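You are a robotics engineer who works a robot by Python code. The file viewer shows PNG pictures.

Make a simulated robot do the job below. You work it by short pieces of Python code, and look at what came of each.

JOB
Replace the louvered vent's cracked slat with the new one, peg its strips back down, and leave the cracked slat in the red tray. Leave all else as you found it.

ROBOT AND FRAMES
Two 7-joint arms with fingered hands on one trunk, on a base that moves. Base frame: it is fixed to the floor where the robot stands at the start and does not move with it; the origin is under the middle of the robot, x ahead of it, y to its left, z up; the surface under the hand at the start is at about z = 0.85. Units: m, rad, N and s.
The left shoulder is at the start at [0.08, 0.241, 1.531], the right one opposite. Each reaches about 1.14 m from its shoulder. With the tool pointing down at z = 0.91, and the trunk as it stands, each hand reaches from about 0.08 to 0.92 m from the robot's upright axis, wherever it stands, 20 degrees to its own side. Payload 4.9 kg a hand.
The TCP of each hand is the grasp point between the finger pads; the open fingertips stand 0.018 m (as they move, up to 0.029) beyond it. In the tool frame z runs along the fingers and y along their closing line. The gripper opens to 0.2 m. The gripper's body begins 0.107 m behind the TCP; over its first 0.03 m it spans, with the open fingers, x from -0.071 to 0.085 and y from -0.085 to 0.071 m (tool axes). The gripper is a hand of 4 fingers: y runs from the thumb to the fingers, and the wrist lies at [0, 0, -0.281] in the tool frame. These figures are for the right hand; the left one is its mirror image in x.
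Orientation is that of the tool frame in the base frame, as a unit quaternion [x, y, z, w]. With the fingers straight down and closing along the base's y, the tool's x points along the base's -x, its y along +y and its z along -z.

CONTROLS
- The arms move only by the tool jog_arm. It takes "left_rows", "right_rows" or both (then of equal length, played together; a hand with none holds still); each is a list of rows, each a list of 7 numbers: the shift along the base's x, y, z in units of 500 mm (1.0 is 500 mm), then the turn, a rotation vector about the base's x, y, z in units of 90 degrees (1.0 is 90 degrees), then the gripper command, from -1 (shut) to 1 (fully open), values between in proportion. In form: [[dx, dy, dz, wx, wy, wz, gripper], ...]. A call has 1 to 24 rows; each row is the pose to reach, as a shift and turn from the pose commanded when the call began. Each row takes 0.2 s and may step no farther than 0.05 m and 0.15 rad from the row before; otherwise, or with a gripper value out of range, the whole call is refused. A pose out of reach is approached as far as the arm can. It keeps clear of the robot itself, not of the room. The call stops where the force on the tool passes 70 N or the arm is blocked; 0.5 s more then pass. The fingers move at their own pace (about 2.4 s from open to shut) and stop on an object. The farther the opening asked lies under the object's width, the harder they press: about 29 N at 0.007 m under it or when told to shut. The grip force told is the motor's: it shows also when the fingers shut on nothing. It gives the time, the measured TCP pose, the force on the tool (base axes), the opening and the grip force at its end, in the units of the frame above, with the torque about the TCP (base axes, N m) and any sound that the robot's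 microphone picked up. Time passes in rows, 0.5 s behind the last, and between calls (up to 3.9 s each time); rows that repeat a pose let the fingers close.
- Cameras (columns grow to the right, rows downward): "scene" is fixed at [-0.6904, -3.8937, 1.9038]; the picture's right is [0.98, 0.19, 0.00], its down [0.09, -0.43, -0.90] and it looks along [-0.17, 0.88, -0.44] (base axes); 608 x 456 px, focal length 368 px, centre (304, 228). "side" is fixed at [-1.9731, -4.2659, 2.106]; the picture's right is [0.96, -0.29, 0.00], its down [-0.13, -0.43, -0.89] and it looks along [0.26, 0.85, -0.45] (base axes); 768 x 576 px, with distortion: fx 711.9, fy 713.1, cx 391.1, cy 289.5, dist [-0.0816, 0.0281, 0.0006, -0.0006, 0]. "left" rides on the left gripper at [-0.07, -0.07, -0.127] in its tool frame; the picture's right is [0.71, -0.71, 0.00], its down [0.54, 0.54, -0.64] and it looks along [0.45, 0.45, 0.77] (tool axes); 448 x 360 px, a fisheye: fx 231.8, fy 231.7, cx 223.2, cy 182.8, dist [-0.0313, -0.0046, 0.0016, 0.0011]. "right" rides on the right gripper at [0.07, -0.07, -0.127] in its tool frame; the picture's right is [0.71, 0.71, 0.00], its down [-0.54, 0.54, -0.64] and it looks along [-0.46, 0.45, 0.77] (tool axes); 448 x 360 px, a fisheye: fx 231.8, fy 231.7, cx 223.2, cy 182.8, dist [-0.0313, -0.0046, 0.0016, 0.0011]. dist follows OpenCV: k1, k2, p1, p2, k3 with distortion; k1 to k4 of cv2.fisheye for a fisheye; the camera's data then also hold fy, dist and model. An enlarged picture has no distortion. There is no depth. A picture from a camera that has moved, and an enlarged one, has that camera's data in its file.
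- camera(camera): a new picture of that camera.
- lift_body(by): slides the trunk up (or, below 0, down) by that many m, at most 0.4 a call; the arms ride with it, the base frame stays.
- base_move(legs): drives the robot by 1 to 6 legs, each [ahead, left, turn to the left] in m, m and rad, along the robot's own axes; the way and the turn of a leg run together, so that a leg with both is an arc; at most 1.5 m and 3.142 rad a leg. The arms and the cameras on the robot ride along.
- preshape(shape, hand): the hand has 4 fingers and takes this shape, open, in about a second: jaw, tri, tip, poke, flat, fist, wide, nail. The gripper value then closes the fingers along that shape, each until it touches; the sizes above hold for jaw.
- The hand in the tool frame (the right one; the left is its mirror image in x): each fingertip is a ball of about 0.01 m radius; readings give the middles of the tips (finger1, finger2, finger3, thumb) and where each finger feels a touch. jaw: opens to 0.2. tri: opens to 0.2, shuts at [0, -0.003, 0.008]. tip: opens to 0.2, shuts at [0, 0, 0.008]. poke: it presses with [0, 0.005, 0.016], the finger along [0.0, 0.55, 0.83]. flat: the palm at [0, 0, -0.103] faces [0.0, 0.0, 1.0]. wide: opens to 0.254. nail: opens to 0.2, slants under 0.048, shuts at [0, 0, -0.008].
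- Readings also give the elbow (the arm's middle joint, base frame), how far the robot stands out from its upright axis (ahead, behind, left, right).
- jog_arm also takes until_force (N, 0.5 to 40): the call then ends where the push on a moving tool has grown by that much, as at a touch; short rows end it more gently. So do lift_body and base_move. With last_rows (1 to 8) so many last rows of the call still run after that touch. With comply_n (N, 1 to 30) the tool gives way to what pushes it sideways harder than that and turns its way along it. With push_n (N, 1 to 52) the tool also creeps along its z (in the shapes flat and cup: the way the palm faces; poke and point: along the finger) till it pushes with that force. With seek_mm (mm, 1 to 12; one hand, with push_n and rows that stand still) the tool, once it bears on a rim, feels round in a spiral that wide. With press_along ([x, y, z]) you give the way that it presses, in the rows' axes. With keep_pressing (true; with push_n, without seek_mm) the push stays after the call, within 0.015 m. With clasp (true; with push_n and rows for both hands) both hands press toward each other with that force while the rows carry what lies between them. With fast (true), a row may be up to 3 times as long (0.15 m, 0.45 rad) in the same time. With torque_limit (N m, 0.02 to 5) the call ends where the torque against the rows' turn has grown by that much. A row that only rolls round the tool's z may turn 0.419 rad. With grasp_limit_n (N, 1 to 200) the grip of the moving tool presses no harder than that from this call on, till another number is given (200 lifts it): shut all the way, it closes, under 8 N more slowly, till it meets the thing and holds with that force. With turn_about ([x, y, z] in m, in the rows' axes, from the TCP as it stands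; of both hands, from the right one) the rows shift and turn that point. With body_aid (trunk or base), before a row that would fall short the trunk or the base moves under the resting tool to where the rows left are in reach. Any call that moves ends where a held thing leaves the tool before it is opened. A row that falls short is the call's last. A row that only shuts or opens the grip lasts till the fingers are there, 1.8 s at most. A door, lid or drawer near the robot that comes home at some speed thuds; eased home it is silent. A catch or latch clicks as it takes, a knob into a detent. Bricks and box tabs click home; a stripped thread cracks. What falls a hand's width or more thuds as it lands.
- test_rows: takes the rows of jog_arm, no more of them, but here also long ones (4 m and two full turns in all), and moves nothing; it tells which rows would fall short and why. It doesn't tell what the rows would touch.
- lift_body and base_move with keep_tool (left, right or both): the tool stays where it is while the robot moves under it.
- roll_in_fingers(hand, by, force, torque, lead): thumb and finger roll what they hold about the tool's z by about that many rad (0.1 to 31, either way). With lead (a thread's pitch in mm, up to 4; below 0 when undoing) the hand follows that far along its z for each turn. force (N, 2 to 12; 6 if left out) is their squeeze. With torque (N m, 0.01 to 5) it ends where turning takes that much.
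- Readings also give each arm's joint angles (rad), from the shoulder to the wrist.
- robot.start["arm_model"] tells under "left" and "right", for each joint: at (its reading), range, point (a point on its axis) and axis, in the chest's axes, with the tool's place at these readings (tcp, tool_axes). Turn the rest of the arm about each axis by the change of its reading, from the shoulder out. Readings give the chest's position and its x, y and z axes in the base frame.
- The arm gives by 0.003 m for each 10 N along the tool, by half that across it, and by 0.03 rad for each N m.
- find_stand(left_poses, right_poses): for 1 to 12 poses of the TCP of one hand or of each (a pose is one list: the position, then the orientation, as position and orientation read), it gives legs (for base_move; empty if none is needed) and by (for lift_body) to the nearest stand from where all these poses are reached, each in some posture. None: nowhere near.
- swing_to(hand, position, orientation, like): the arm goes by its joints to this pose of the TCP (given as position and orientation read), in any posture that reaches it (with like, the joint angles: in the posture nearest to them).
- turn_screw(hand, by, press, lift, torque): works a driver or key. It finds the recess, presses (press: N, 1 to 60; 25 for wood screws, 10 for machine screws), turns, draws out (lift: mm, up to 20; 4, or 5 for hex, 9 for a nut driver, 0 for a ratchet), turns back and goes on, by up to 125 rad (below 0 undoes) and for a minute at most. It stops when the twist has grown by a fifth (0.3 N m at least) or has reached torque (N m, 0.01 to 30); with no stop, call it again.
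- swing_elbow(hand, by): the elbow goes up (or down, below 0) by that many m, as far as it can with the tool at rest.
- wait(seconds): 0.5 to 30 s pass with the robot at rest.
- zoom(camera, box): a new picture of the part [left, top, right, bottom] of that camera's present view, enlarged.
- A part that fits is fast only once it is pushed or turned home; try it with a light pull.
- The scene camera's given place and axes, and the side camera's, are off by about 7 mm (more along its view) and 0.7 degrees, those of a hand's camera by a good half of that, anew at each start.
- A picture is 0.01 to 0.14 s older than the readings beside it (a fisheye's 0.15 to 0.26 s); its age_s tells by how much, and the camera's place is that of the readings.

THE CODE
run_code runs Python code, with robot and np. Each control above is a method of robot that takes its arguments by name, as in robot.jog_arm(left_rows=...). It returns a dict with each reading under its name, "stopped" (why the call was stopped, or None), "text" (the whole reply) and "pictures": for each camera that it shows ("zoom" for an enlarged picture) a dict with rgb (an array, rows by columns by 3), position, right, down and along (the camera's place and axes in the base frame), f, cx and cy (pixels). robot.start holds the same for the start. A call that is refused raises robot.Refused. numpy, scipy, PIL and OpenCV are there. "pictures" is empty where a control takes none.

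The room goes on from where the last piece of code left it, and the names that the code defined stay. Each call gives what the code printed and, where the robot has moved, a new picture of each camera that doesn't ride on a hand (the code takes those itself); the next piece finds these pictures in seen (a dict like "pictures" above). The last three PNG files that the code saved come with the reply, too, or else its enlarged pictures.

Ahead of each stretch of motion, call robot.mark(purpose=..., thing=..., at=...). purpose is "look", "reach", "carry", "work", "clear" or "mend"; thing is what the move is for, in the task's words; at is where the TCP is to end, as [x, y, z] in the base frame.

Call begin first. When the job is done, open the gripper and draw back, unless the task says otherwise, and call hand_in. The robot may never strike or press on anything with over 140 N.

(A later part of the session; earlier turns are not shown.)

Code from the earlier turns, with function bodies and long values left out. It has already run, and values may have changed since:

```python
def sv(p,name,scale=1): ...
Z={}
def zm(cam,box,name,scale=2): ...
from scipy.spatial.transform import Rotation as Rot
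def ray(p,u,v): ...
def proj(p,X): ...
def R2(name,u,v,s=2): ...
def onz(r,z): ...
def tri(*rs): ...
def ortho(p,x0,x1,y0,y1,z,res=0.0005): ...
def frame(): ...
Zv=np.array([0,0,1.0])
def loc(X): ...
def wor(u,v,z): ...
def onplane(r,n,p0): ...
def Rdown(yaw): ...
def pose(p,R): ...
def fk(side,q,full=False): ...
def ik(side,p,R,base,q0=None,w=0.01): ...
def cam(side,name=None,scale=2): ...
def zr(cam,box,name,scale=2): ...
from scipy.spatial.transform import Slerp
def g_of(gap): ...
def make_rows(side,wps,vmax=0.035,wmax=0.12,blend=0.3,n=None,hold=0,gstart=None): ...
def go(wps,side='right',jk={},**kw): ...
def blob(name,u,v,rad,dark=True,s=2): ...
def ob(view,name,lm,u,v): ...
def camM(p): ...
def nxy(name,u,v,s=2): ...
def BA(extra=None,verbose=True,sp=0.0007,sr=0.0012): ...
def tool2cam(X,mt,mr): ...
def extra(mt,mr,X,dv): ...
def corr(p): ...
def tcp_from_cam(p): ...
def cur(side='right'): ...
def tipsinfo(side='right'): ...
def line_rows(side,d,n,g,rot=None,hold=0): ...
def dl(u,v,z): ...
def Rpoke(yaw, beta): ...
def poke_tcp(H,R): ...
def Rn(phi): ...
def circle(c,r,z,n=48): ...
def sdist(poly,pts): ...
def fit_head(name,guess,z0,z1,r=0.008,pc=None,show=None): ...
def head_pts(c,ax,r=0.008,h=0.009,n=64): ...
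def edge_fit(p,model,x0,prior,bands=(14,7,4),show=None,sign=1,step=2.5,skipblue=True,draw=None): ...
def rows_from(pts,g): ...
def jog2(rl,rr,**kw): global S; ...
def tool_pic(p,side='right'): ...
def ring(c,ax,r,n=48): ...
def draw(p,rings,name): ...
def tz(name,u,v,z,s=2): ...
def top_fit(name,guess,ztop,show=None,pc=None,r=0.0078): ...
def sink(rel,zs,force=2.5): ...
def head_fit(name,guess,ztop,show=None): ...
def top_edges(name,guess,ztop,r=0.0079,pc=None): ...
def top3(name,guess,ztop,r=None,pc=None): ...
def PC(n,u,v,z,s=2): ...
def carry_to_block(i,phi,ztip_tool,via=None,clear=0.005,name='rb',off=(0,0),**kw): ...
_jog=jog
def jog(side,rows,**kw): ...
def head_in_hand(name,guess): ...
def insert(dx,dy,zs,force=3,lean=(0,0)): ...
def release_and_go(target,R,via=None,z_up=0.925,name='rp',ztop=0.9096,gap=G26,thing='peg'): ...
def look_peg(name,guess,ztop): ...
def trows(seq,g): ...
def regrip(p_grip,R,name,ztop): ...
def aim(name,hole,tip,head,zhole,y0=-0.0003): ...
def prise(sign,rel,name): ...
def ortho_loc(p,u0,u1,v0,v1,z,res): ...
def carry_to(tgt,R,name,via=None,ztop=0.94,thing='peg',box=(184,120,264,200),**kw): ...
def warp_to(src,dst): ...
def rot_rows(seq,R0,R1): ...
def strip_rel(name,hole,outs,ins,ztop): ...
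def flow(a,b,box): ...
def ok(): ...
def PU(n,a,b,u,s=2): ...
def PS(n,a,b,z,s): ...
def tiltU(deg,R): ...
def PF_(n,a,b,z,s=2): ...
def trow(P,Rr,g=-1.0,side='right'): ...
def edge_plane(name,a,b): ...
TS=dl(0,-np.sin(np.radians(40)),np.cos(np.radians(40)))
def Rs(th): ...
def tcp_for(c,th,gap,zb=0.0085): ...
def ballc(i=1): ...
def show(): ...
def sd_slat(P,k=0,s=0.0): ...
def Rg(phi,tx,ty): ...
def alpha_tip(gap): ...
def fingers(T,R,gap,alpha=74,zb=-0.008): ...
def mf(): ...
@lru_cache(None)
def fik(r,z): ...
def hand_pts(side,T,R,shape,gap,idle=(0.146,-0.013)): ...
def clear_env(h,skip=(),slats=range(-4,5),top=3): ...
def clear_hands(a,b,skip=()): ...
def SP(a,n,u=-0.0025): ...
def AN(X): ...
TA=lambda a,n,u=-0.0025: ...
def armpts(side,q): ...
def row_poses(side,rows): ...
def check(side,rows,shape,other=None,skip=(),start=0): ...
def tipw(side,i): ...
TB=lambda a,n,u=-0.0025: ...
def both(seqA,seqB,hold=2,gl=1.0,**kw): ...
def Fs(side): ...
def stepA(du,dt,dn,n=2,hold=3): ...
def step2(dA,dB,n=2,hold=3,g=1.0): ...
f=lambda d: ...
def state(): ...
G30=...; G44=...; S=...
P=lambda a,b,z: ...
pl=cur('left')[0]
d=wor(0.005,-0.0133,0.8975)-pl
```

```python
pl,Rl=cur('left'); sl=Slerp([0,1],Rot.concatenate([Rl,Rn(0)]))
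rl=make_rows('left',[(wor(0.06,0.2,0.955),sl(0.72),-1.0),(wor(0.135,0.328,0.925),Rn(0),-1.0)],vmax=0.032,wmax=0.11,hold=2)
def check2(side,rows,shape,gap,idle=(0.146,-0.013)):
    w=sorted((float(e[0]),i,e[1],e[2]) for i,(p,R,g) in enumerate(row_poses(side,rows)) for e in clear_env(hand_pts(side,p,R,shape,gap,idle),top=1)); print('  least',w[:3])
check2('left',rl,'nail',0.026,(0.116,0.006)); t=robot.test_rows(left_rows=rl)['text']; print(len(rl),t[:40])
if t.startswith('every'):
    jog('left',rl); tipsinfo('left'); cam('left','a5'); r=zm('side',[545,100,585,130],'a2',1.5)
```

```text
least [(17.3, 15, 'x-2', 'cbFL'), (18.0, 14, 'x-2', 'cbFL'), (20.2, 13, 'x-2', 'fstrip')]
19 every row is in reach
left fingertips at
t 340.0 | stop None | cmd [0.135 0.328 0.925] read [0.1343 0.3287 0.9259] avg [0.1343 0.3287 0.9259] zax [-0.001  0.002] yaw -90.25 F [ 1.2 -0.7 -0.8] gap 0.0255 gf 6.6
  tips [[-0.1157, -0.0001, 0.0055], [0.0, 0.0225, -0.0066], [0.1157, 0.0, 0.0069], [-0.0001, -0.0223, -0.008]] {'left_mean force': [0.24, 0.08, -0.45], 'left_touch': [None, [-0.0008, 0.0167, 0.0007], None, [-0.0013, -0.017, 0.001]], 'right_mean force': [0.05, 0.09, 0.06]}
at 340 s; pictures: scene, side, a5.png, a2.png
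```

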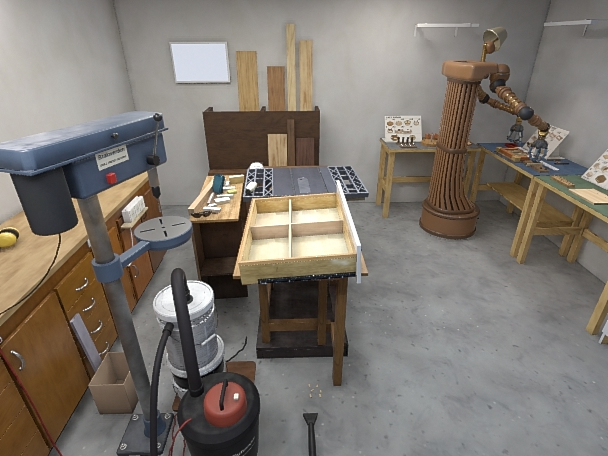

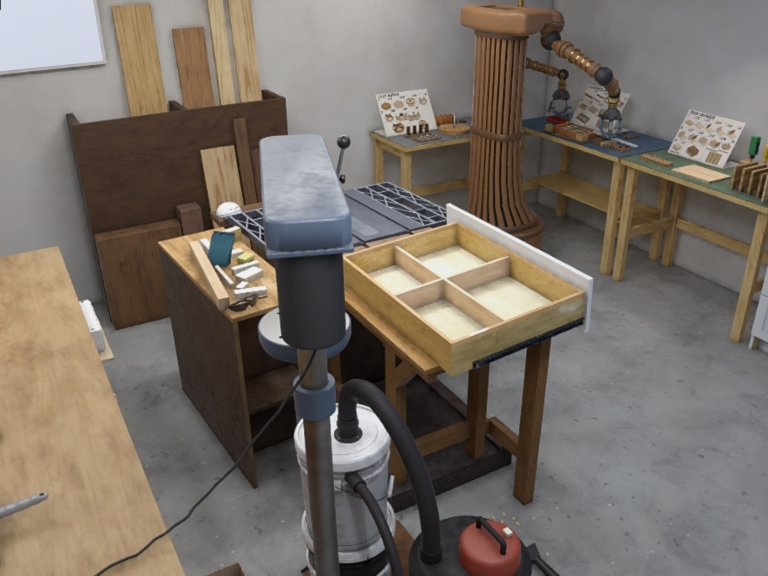

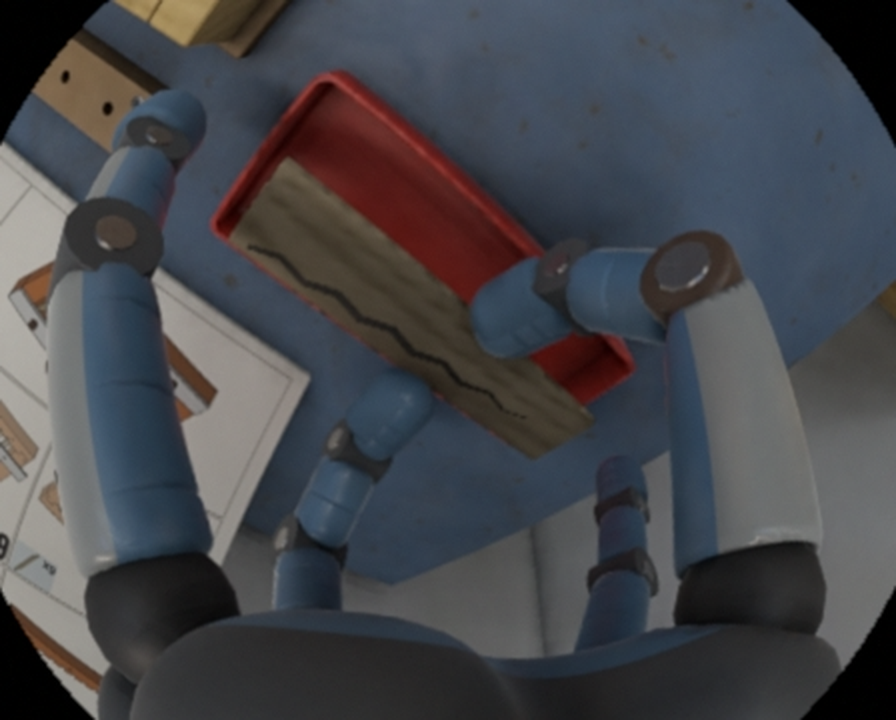

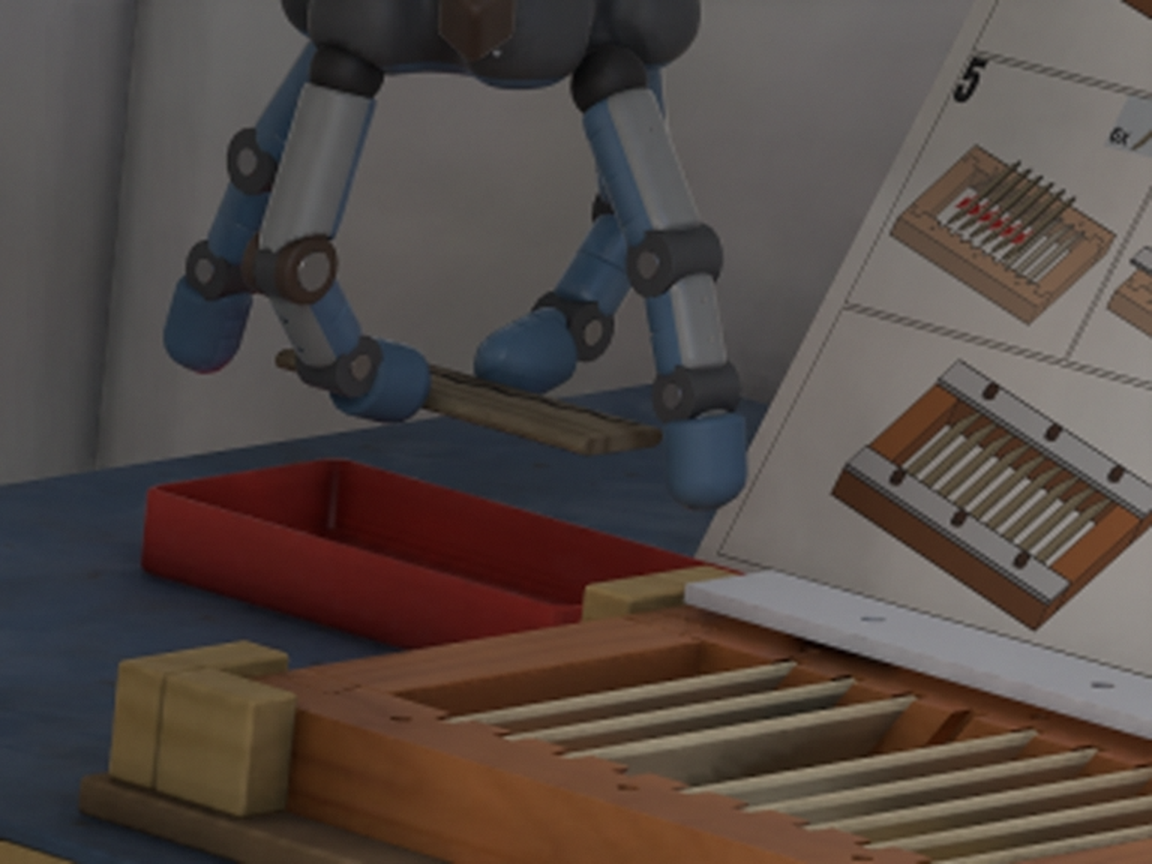

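```python
def rayp(n,a,b,s=2): return ray(Z[n],(a+0.5)/s-0.5,(b+0.5)/s-0.5)
def tri2(r1,r2):
    (o1,d1),(o2,d2)=r1,r2; A=np.array([d1,-np.array(d2)]).T; t=np.linalg.lstsq(A,np.array(o2)-o1,rcond=None)[0]; a,b=o1+t[0]*d1,o2+t[1]*d2; return loc((a+b)/2),round(np.linalg.norm(a-b),4)
for q4,q5 in (((425,342),(336,69)),((557,417),(636,368)),((361,400),(210,226))): print(tri2(rayp('a4',*q4),rayp('a5',*q5)),PS('a5',*q5,0.88,2))
print('sheet corner',PS('a5',310,378,0.852,2))
```

```text
(array([0.1002, 0.2331, 0.8639]), np.float64(0.0019)) [0.0981 0.2348 0.88  ]
(array([0.1053, 0.4505, 0.8594]), np.float64(0.0026)) [0.1003 0.431  0.88  ]
(array([0.1854, 0.2321, 0.8712]), np.float64(0.0087)) [0.1845 0.232  0.88  ]
sheet corner [0.2491 0.3257 0.852 ]
at 340 s; pictures: none, as the robot has not moved
```

```python
pl=cur('left')[0]; d=wor(0.142,0.333,0.882)-pl; dh=d-Zv*d[2]
_jog('left',rows_from([dh*0.6+Zv*d[2]*0.2,dh+Zv*d[2]*0.5,dh+Zv*d[2]*0.78,dh+Zv*d[2]*0.94,d],-1.0)); tipsinfo('left')
r=zm('side',[545,100,585,130],'a1',1.5)
if ok():
    robot.mark(purpose='clear',thing='cracked slat',at=[float(x) for x in wor(0.02,0.44,1.0)])
    G46=g_of(0.046)
    _jog('left',rows_from([Zv*0,Zv*0.0005,Zv*0.004,Zv*0.02,dl(-0.006,0.005,0.045),dl(-0.025,0.02,0.075),dl(-0.055,0.045,0.098),dl(-0.088,0.075,0.112),dl(-0.112,0.098,0.118),dl(-0.122,0.107,0.118),dl(-0.122,0.107,0.118)],G46)); tipsinfo('left')
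    cam('left','a5'); r=zm('side',[545,100,585,130],'a2',1.5)
```

```text
t 341.3 | stop None | cmd [0.142 0.333 0.882] read [0.1425 0.333  0.8818] avg [0.1425 0.333  0.8818] zax [-0.001  0.002] yaw -90.25 F [ 0.3 -0.8  0. ] gap 0.0255 gf 7.0
  tips [[-0.1157, -0.0001, 0.0055], [0.0, 0.0225, -0.0066], [0.1157, 0.0, 0.0069], [-0.0001, -0.0223, -0.008]] {'left_touch': [None, [-0.0011, 0.0159, 0.0013], None, [-0.0005, -0.0168, 0.0013]]}
t 344.5 | stop None | cmd [0.02 0.44 1.  ] read [0.019  0.4418 0.9987] avg [0.019  0.4418 0.9987] zax [ 0.006 -0.001] yaw -90.34 F [-0.8  0.6 -0.7] gap 0.0473 gf 0.1
  tips [[-0.1454, -0.0003, -0.0129], [-0.0004, 0.0322, -0.0077], [0.1456, 0.0, -0.0127], [0.0003, -0.0328, -0.0087]] {}
at 345 s; pictures: scene, side, a1.png, a5.png, a2.png
```

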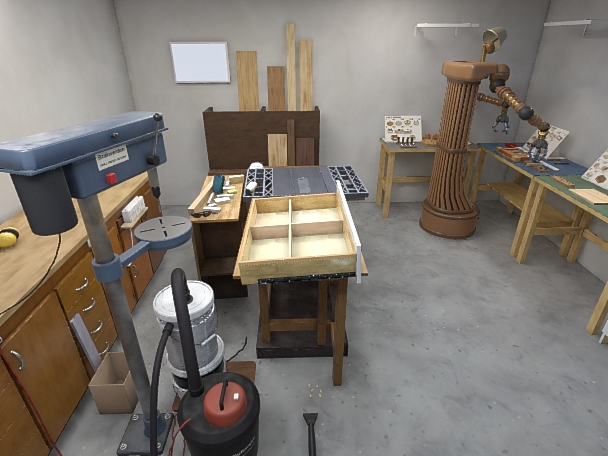

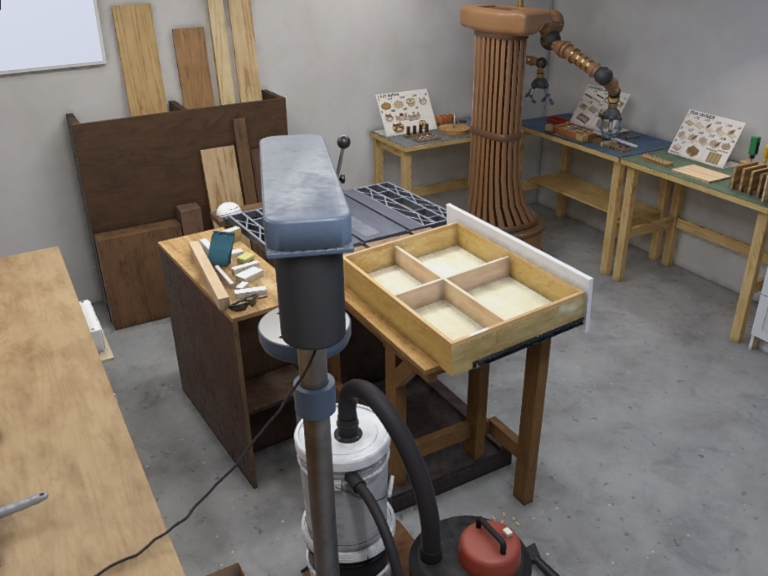

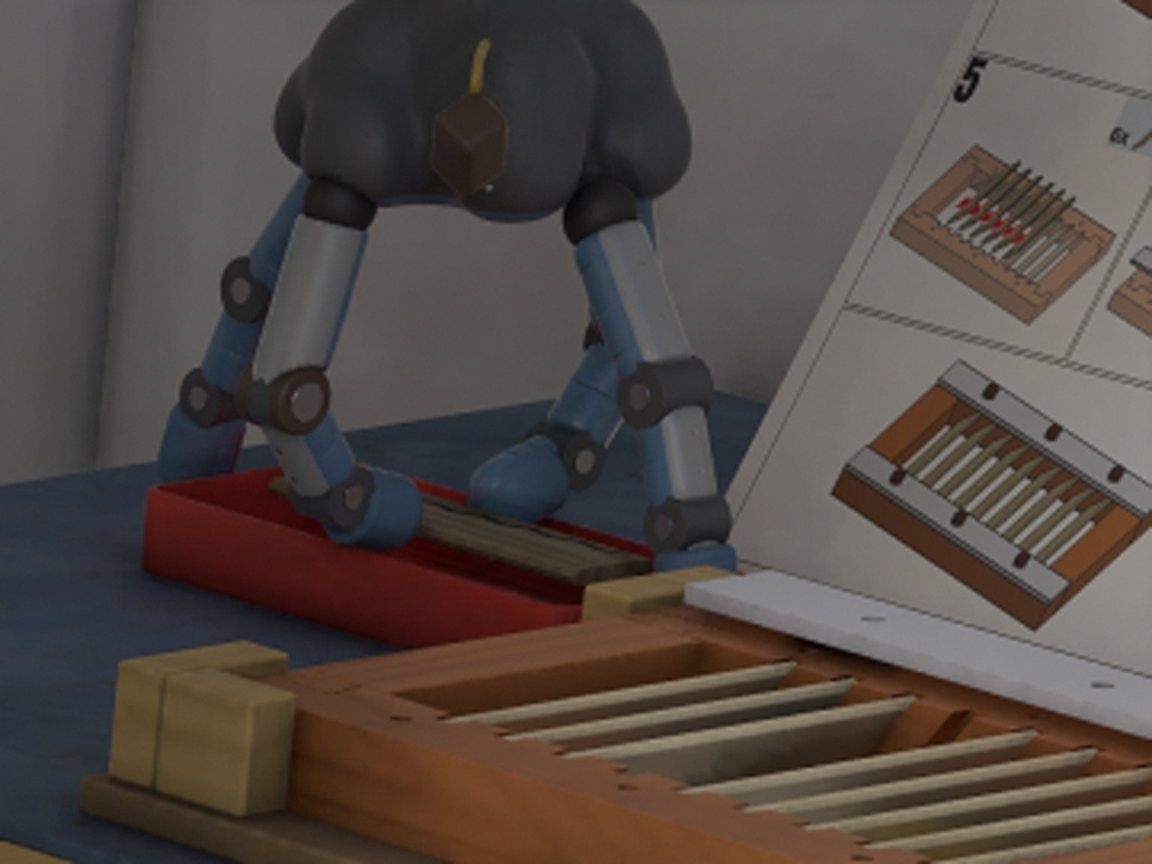

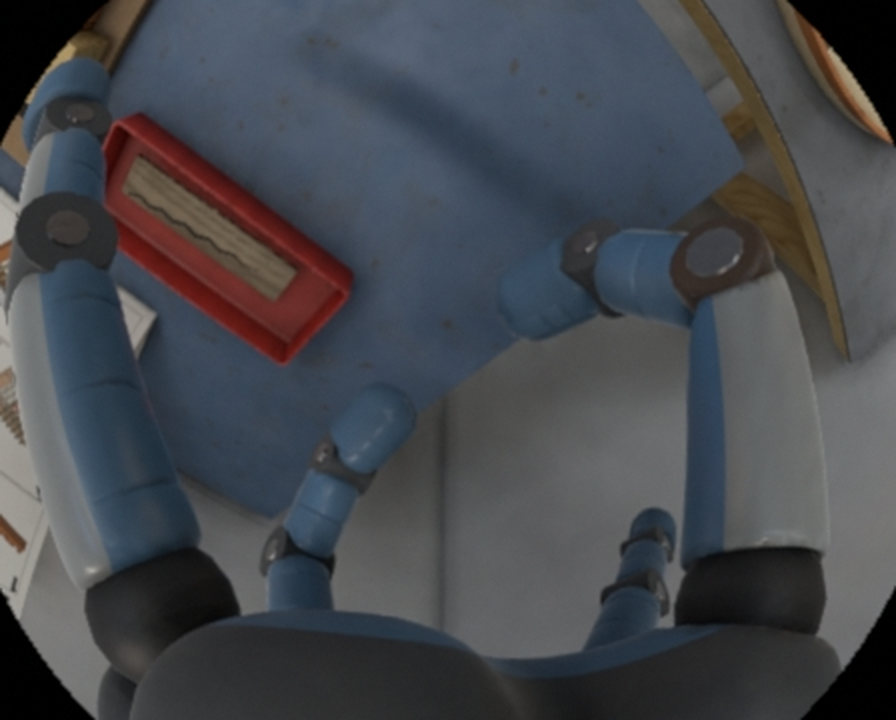

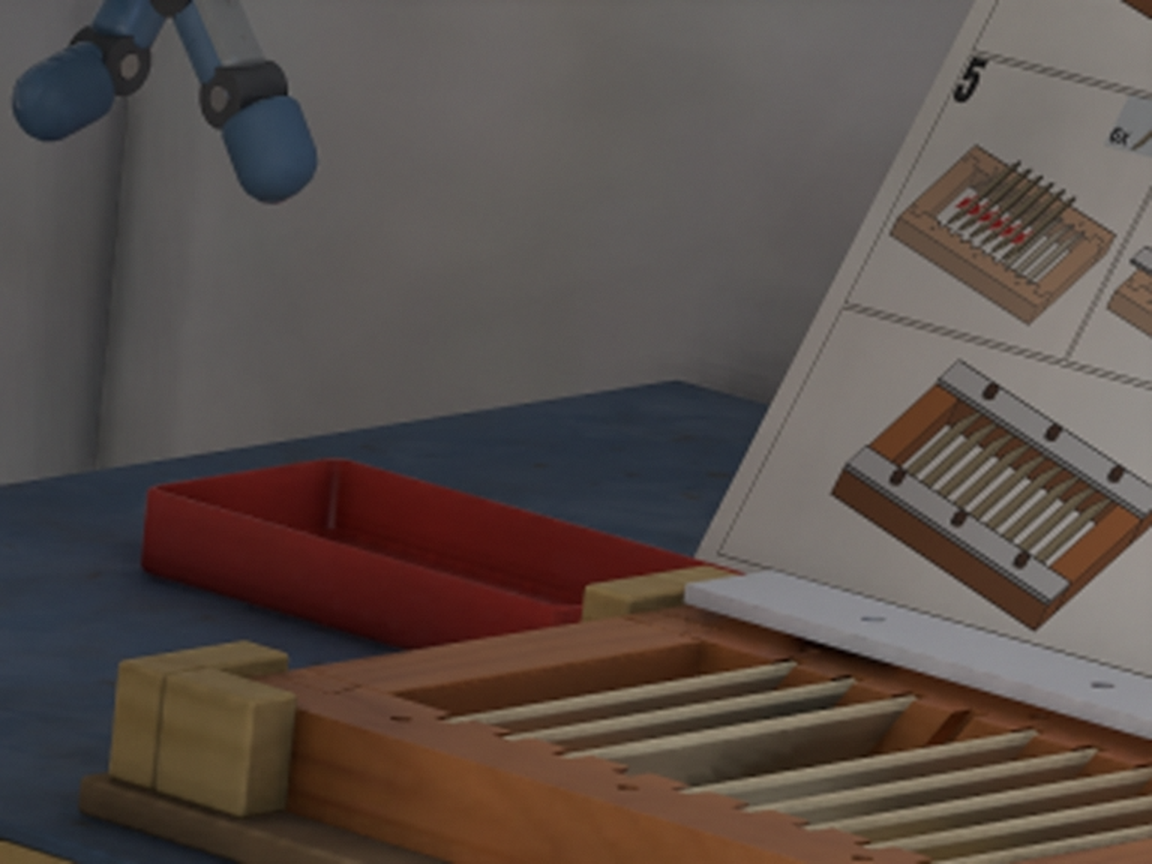

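```python
r=zm('right',[190,40,250,100],'n1'); r=zm('right',[190,180,250,240],'n2'); r=zm('side',[600,134,626,154],'n3',1.5)
print(loc(tcp_from_cam(Z['n1'])[0]),loc(S['right_position']),loc(cur()[0]))
```

```text
[-0.0242 -0.3293  0.9294] [-0.0253 -0.3288  0.9291] [-0.0255 -0.3296  0.929 ]
at 345 s; pictures: n1.png, n2.png, n3.png
```

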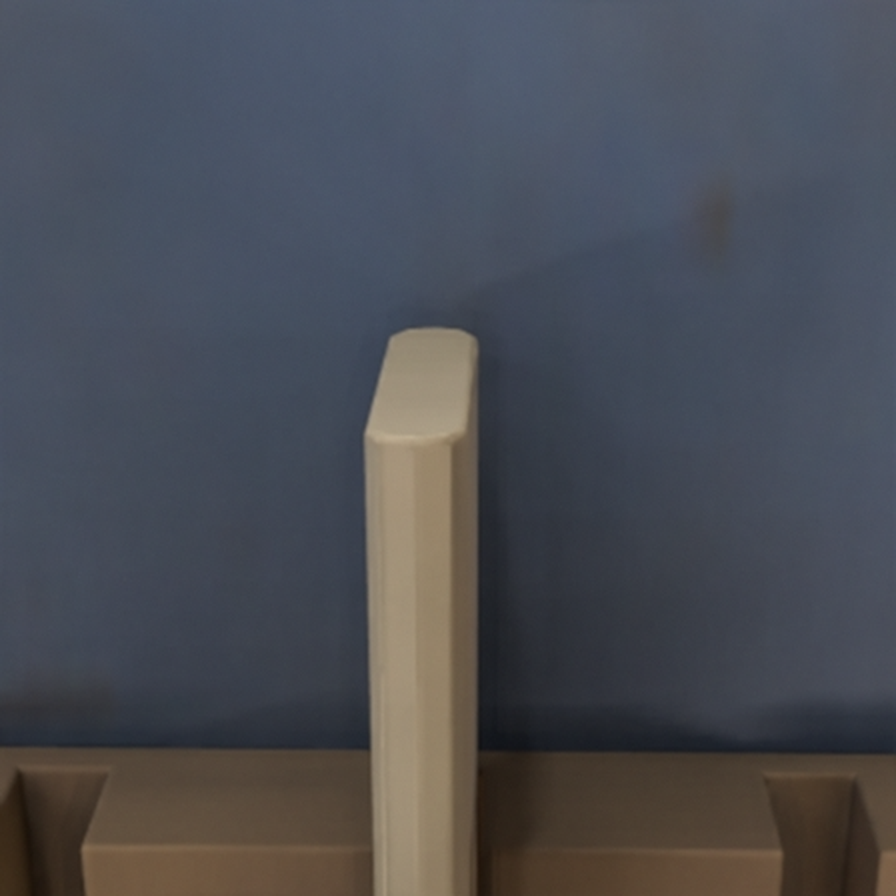

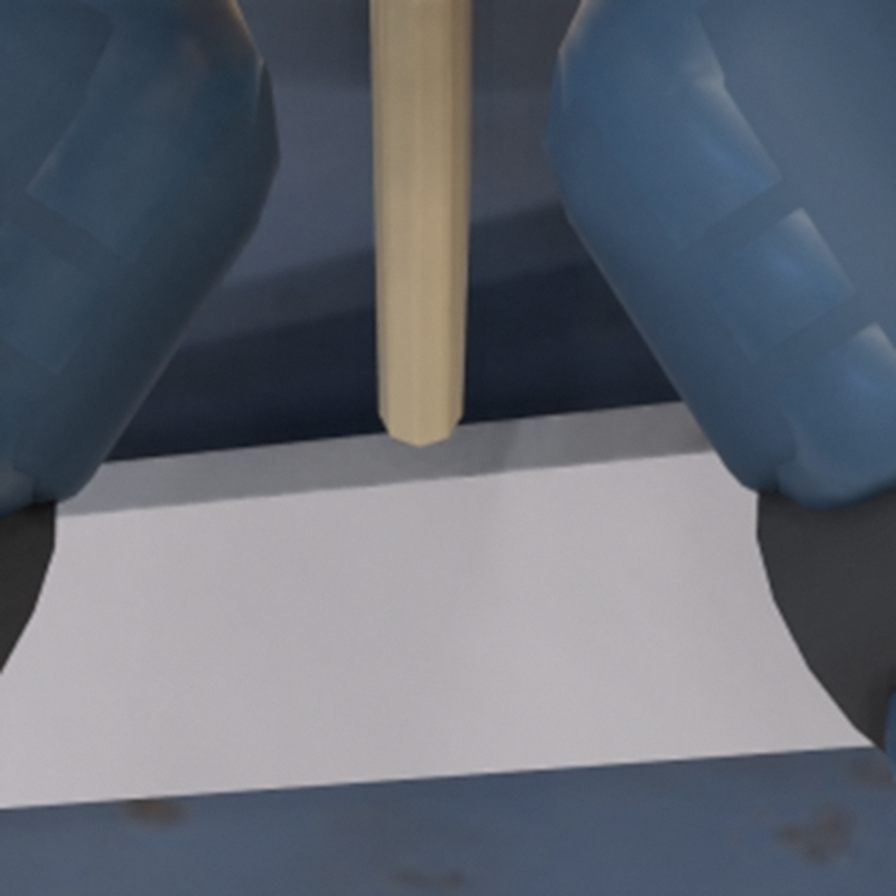

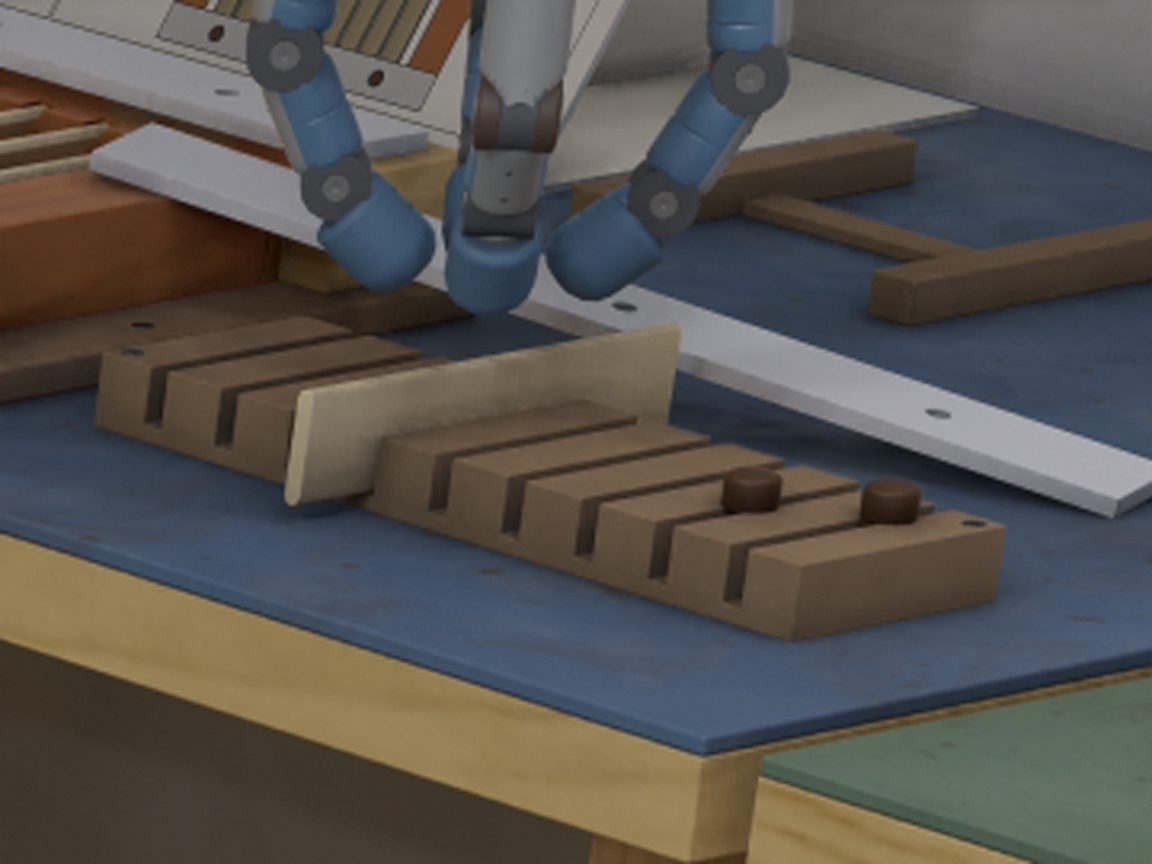

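```python
for z in (0.889,0.891,0.893):
    a=PC('n1',416,446,z); b=PC('n2',420,446,z); print(z,a,b,'len',round(b[0]-a[0],4),'mid',(a+b)/2)
a=PC('n1',416,446,0.891); print('near bottom on plane u',PU('n1',436,327,a[0]),PC('n1',436,327,0.856))
print('thickness',PC('n1',364,440,0.888)[1],PC('n1',478,440,0.888)[1])
print('rack',PC('n1',85,847,0.872),PC('n1',780,850,0.872),PC('n1',882,851,0.872), 'slot floor',PC('n1',765,775,0.856))
```

```text
0.889 [-0.0902 -0.3297  0.889 ] [ 0.0553 -0.3299  0.889 ] len 0.1455 mid [-0.0175 -0.3298  0.889 ]
0.891 [-0.0906 -0.3297  0.891 ] [ 0.0532 -0.3299  0.891 ] len 0.1438 mid [-0.0187 -0.3298  0.891 ]
0.893 [-0.091  -0.3296  0.893 ] [ 0.051  -0.3298  0.893 ] len 0.1421 mid [-0.02   -0.3297  0.893 ]
near bottom on plane u [-0.0906 -0.3292  0.8541] [-0.0909 -0.3291  0.856 ]
thickness -0.3328030794654868 -0.32611426662664816
rack [-0.0614 -0.3539  0.872 ] [-0.0615 -0.3047  0.872 ] [-0.0615 -0.2975  0.872 ] slot floor [-0.0617 -0.3045  0.856 ]
at 345 s; pictures: none, as the robot has not moved
```

```python
NEW=wor(-0.020,-0.3299,0.8935)
robot.mark(purpose='reach',thing='new slat',at=[float(x) for x in NEW])
p,R=cur(); d=NEW-p; dh=d-Zv*d[2]
_jog('right',rows_from([dh*0.5+Zv*d[2]*0.2,dh+Zv*d[2]*0.48,dh+Zv*d[2]*0.75,dh+Zv*d[2]*0.93,d,d],G30),grasp_limit_n=14)
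def touches(side='right'):
    R_=Rot.from_quat(S[side+'_orientation']); print('  touch',[None if t is None else loc(np.array(S[side+'_position'])+R_.apply(t)).round(4).tolist() for t in (S.get(side+'_touch') or [])])
if ok():
    _jog('right',rows_from([Zv*0]*2,-1.0),grasp_limit_n=14); tipsinfo(); touches()
r=zm('right',[150,45,300,235],'a1'); r=zm('side',[600,134,626,154],'n3',1.5)
```

```text
t 346.1 | stop None | cmd [-0.02   -0.3299  0.8935] read [-0.0194 -0.3289  0.894 ] avg [-0.0198 -0.3295  0.8937] zax [ 0.002 -0.001] yaw -44.8 F [0.6 0.7 0.3] gap 0.0303 gf 0.0
t 347.8 | stop None | cmd [-0.02   -0.3299  0.8935] read [-0.0193 -0.3287  0.8939] avg [-0.0197 -0.3293  0.8936] zax [ 0.002 -0.001] yaw -44.8 F [ 0.1  1.2 -0.5] gap 0.0116 gf 13.9
  tips [[0.0127, 0.0019, 0.0073], [0.0015, 0.0134, 0.0071], [-0.0125, -0.002, 0.0057], [0.0007, -0.0131, 0.007]] {'left_mean force': [-0.07, 0.11, 0.12], 'right_mean force': [-0.16, 0.08, -0.06], 'right_touch': [[0.0074, -0.0006, 0.0064], [0.0004, 0.0078, 0.0074], [-0.0076, 0.0002, 0.0058], [0.0032, -0.0079, 0.0072]]}
  touch [[-0.025, -0.3239, 0.8875], [-0.0141, -0.3229, 0.8865], [-0.0138, -0.3339, 0.8881], [-0.0272, -0.332, 0.8867]]
at 348 s; pictures: scene, side, a1.png, n3.png
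```

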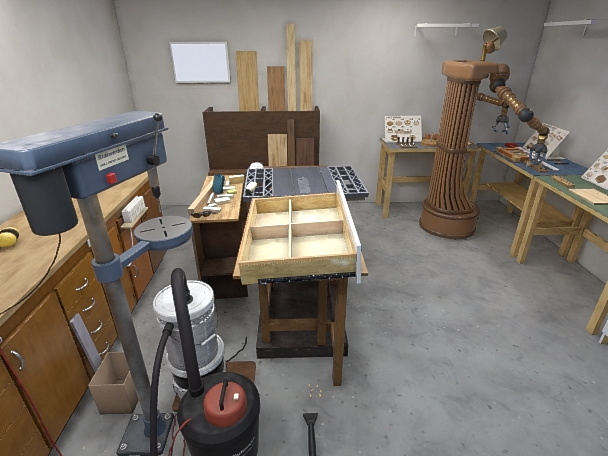

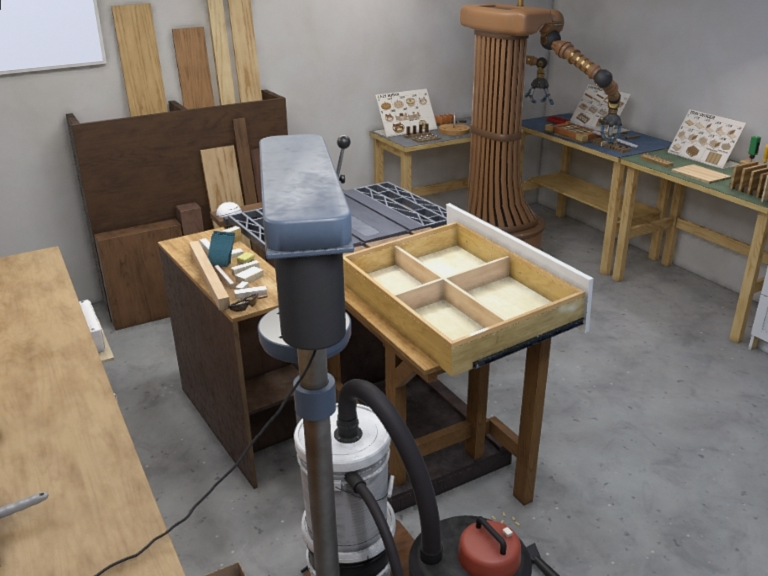

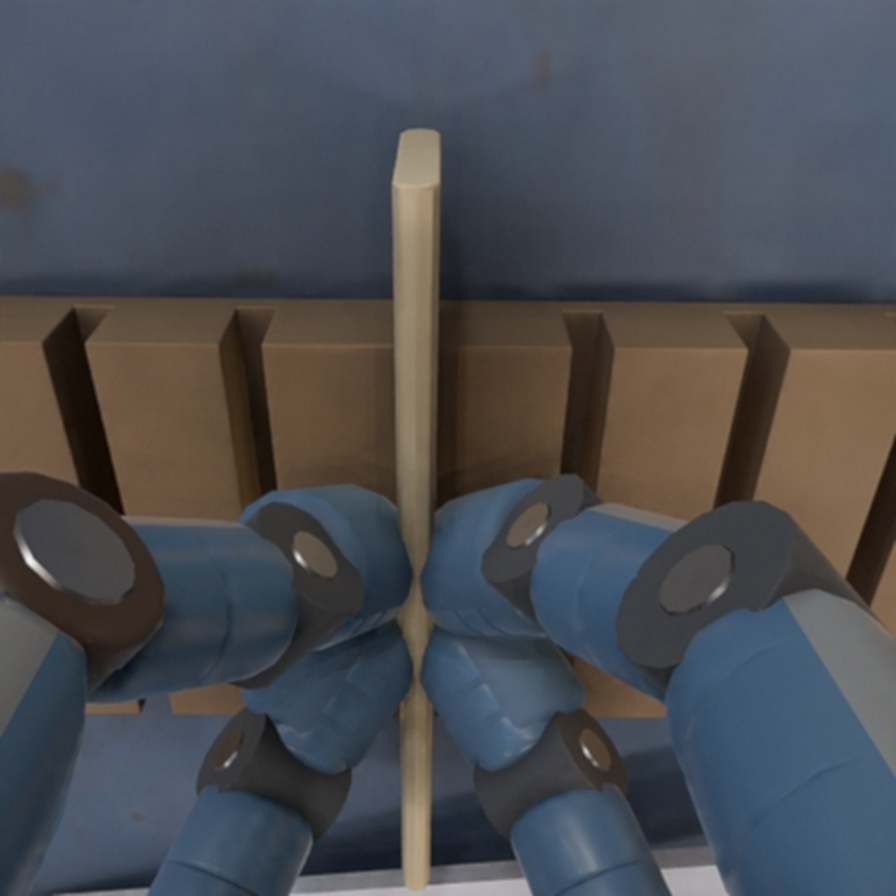

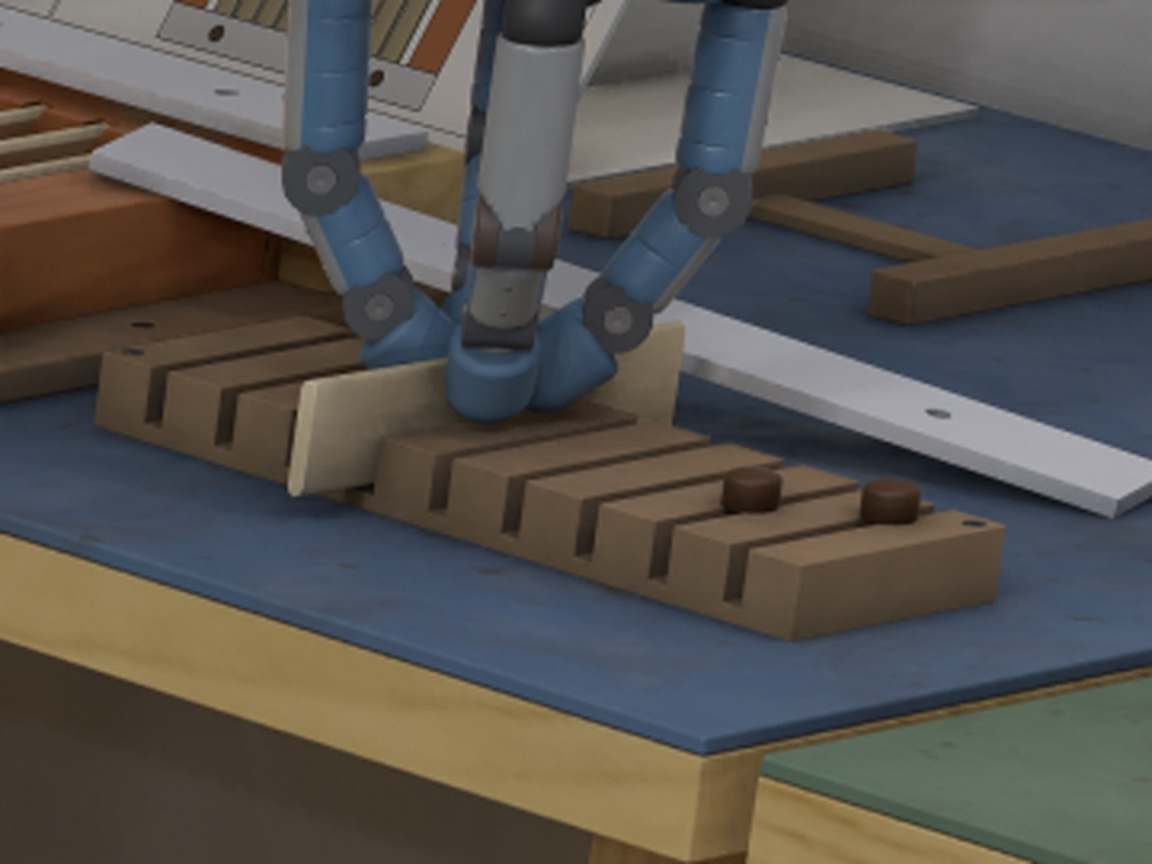

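```python
RI=tiltU(40,Rn(-45))
robot.mark(purpose='carry',thing='new slat',at=[float(x) for x in SP(0.031,-0.002)])
for a in (52,36,32,29):
    print(a,[(float(x),y,z) for x,y,z in clear_env(hand_pts('right',SP(a*1e-3,-0.002),RI,'jaw',0.007),slats=[k for k in range(-4,5) if k],top=3)])
_jog('right',rows_from([Zv*0.003,Zv*0.010,Zv*0.020,Zv*0.033,Zv*0.046],-1.0)); tipsinfo()
r=zm('right',[150,45,300,235],'a1'); r=zm('side',[596,126,626,148],'n3',1.5)
```

```text
52 [(18.5, 'th2', 'slat-1'), (19.5, 'th2', 'slat-2'), (26.4, 'th1', 'slat-3')]
36 [(4.0, 'x-2', 'slat-1'), (8.5, 'th1', 'slat-2'), (20.1, 'th1', 'slat-3')]
32 [(1.1, 'th2', 'slat-1'), (6.5, 'th1', 'slat-2'), (18.6, 'th1', 'slat-3')]
29 [(-0.5, 'th2', 'slat-1'), (5.4, 'th1', 'slat-2'), (17.8, 'th1', 'slat-3')]
t 349.4 | stop None | cmd [-0.02   -0.3299  0.9395] read [-0.0195 -0.3285  0.9378] avg [-0.0196 -0.3287  0.9385] zax [ 0.002 -0.001] yaw -44.8 F [-0.1 -0.3  0.3] gap 0.0109 gf 14.0
  tips [[0.0122, 0.0018, 0.0075], [0.0015, 0.0134, 0.0071], [-0.0125, -0.002, 0.0057], [0.0007, -0.0131, 0.007]] {'right_touch': [[0.0077, -0.0011, 0.0067], [-0.0007, 0.0078, 0.0066], [-0.0076, 0.0015, 0.0053], [0.0022, -0.0082, 0.0065]]}
at 349 s; pictures: scene, side, a1.png, n3.png
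```

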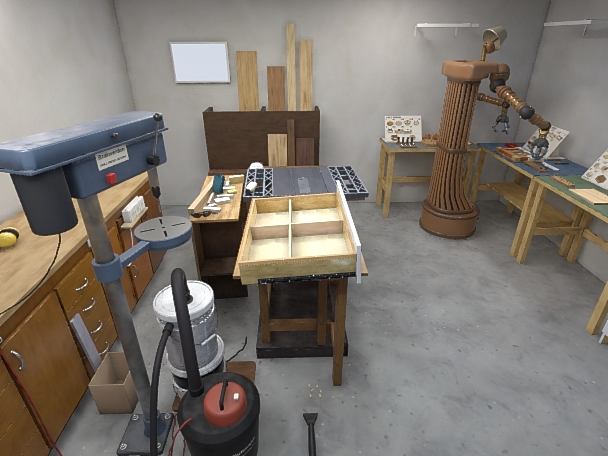

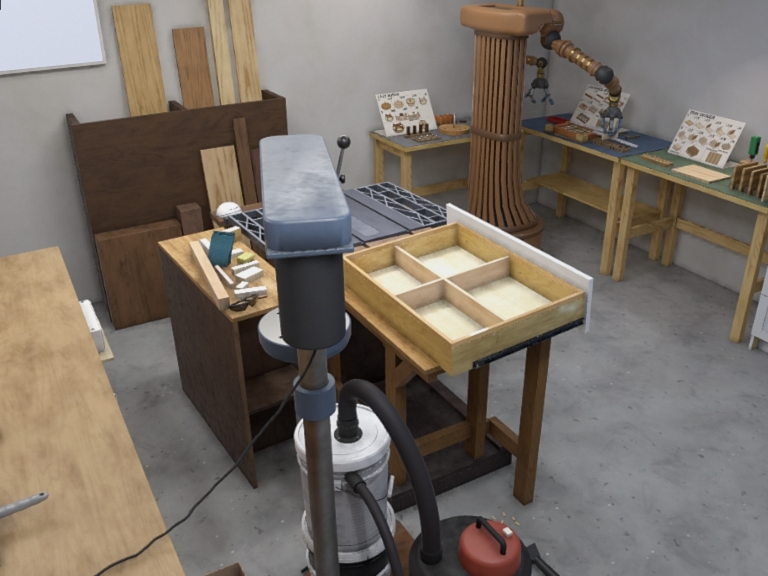

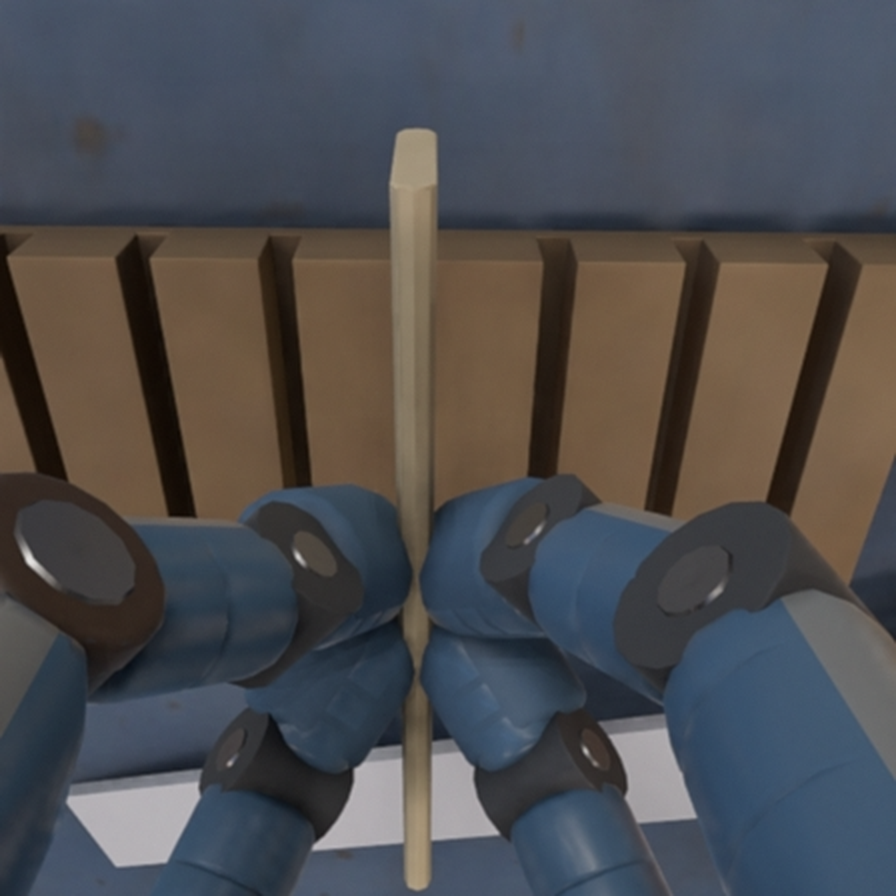

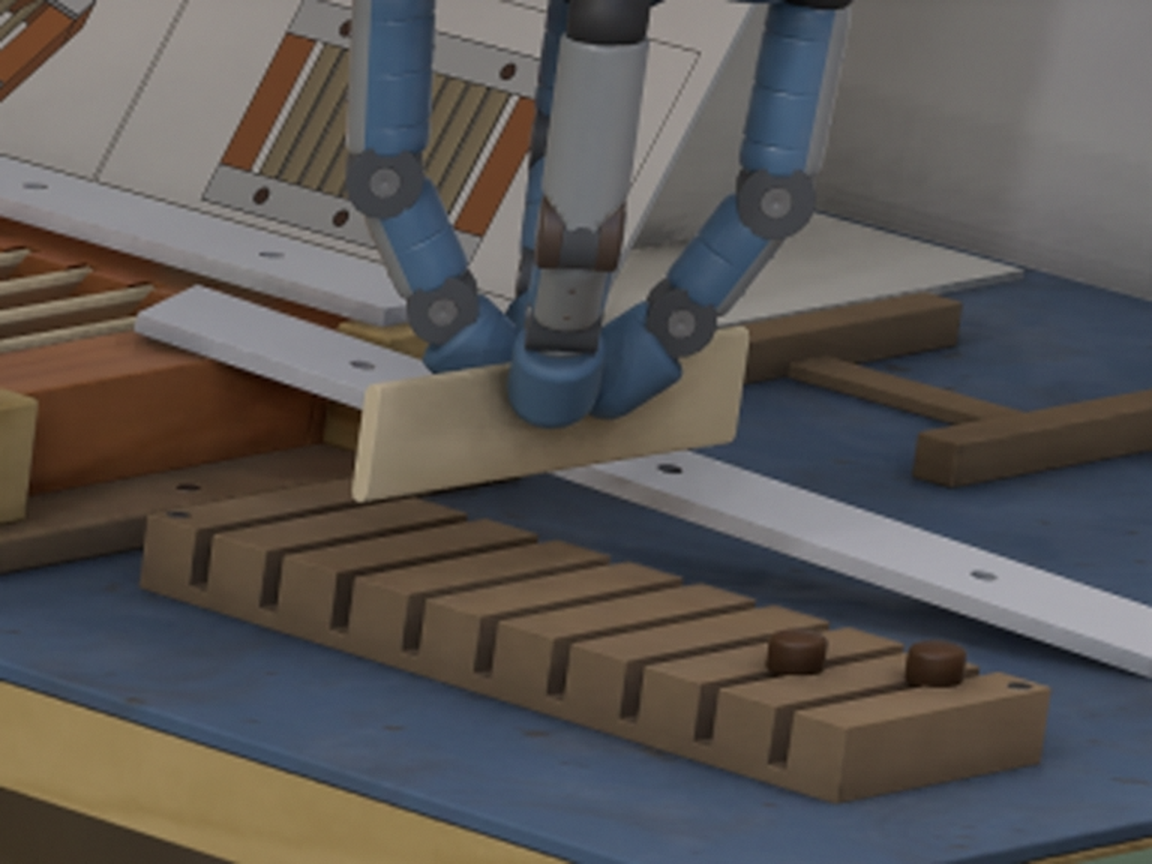

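```python
p,R=cur(); sl=Slerp([0,1],Rot.concatenate([R,RI])); HOV=SP(0.055,-0.002)
rows=make_rows('right',[(wor(-0.016,-0.27,0.968),sl(0.18),-1.0),(wor(-0.005,-0.08,0.968),sl(0.85),-1.0),(HOV+TS*0.014,RI,-1.0),(HOV,RI,-1.0)],vmax=0.03,wmax=0.09,hold=3)
check2('right',rows,'jaw',0.007); t=robot.test_rows(right_rows=rows)['text']; print(len(rows),t[:40])
if t.startswith('every'):
    jog('right',rows); tipsinfo()
    r=zm('right',[194,55,244,105],'n1'); r=zm('right',[194,185,244,235],'n2'); r=zm('side',[566,114,598,138],'a2',1.5)
```

```text
least [(21.2, 11, 'th2', 'slat-2'), (21.2, 12, 'th2', 'slat-2'), (21.2, 13, 'th2', 'slat-2')]
15 every row is in reach
right fingertips a
t 353.7 | stop None | cmd [-0.0025 -0.0164  0.9348] read [-0.0012 -0.0152  0.9337] avg [-0.0011 -0.0155  0.934 ] zax [0.    0.642] yaw -52.38 F [ 0.7 -0.7 -0.2] gap 0.0109 gf 13.7
  tips [[0.0121, 0.0006, 0.0084], [0.0004, 0.0124, 0.0067], [-0.0125, -0.002, 0.0057], [0.0, -0.0141, 0.0076]] {'left_mean force': [-0.14, 0.0, 0.06], 'right_mean force': [0.27, -0.03, -0.17], 'right_touch': [[0.0075, -0.0022, 0.0072], [-0.0011, 0.007, 0.0071], [-0.0071, 0.0019, 0.0062], [0.0045, -0.0089, 0.0072]]}
at 354 s; pictures: scene, side, n1.png, n2.png, a2.png
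```

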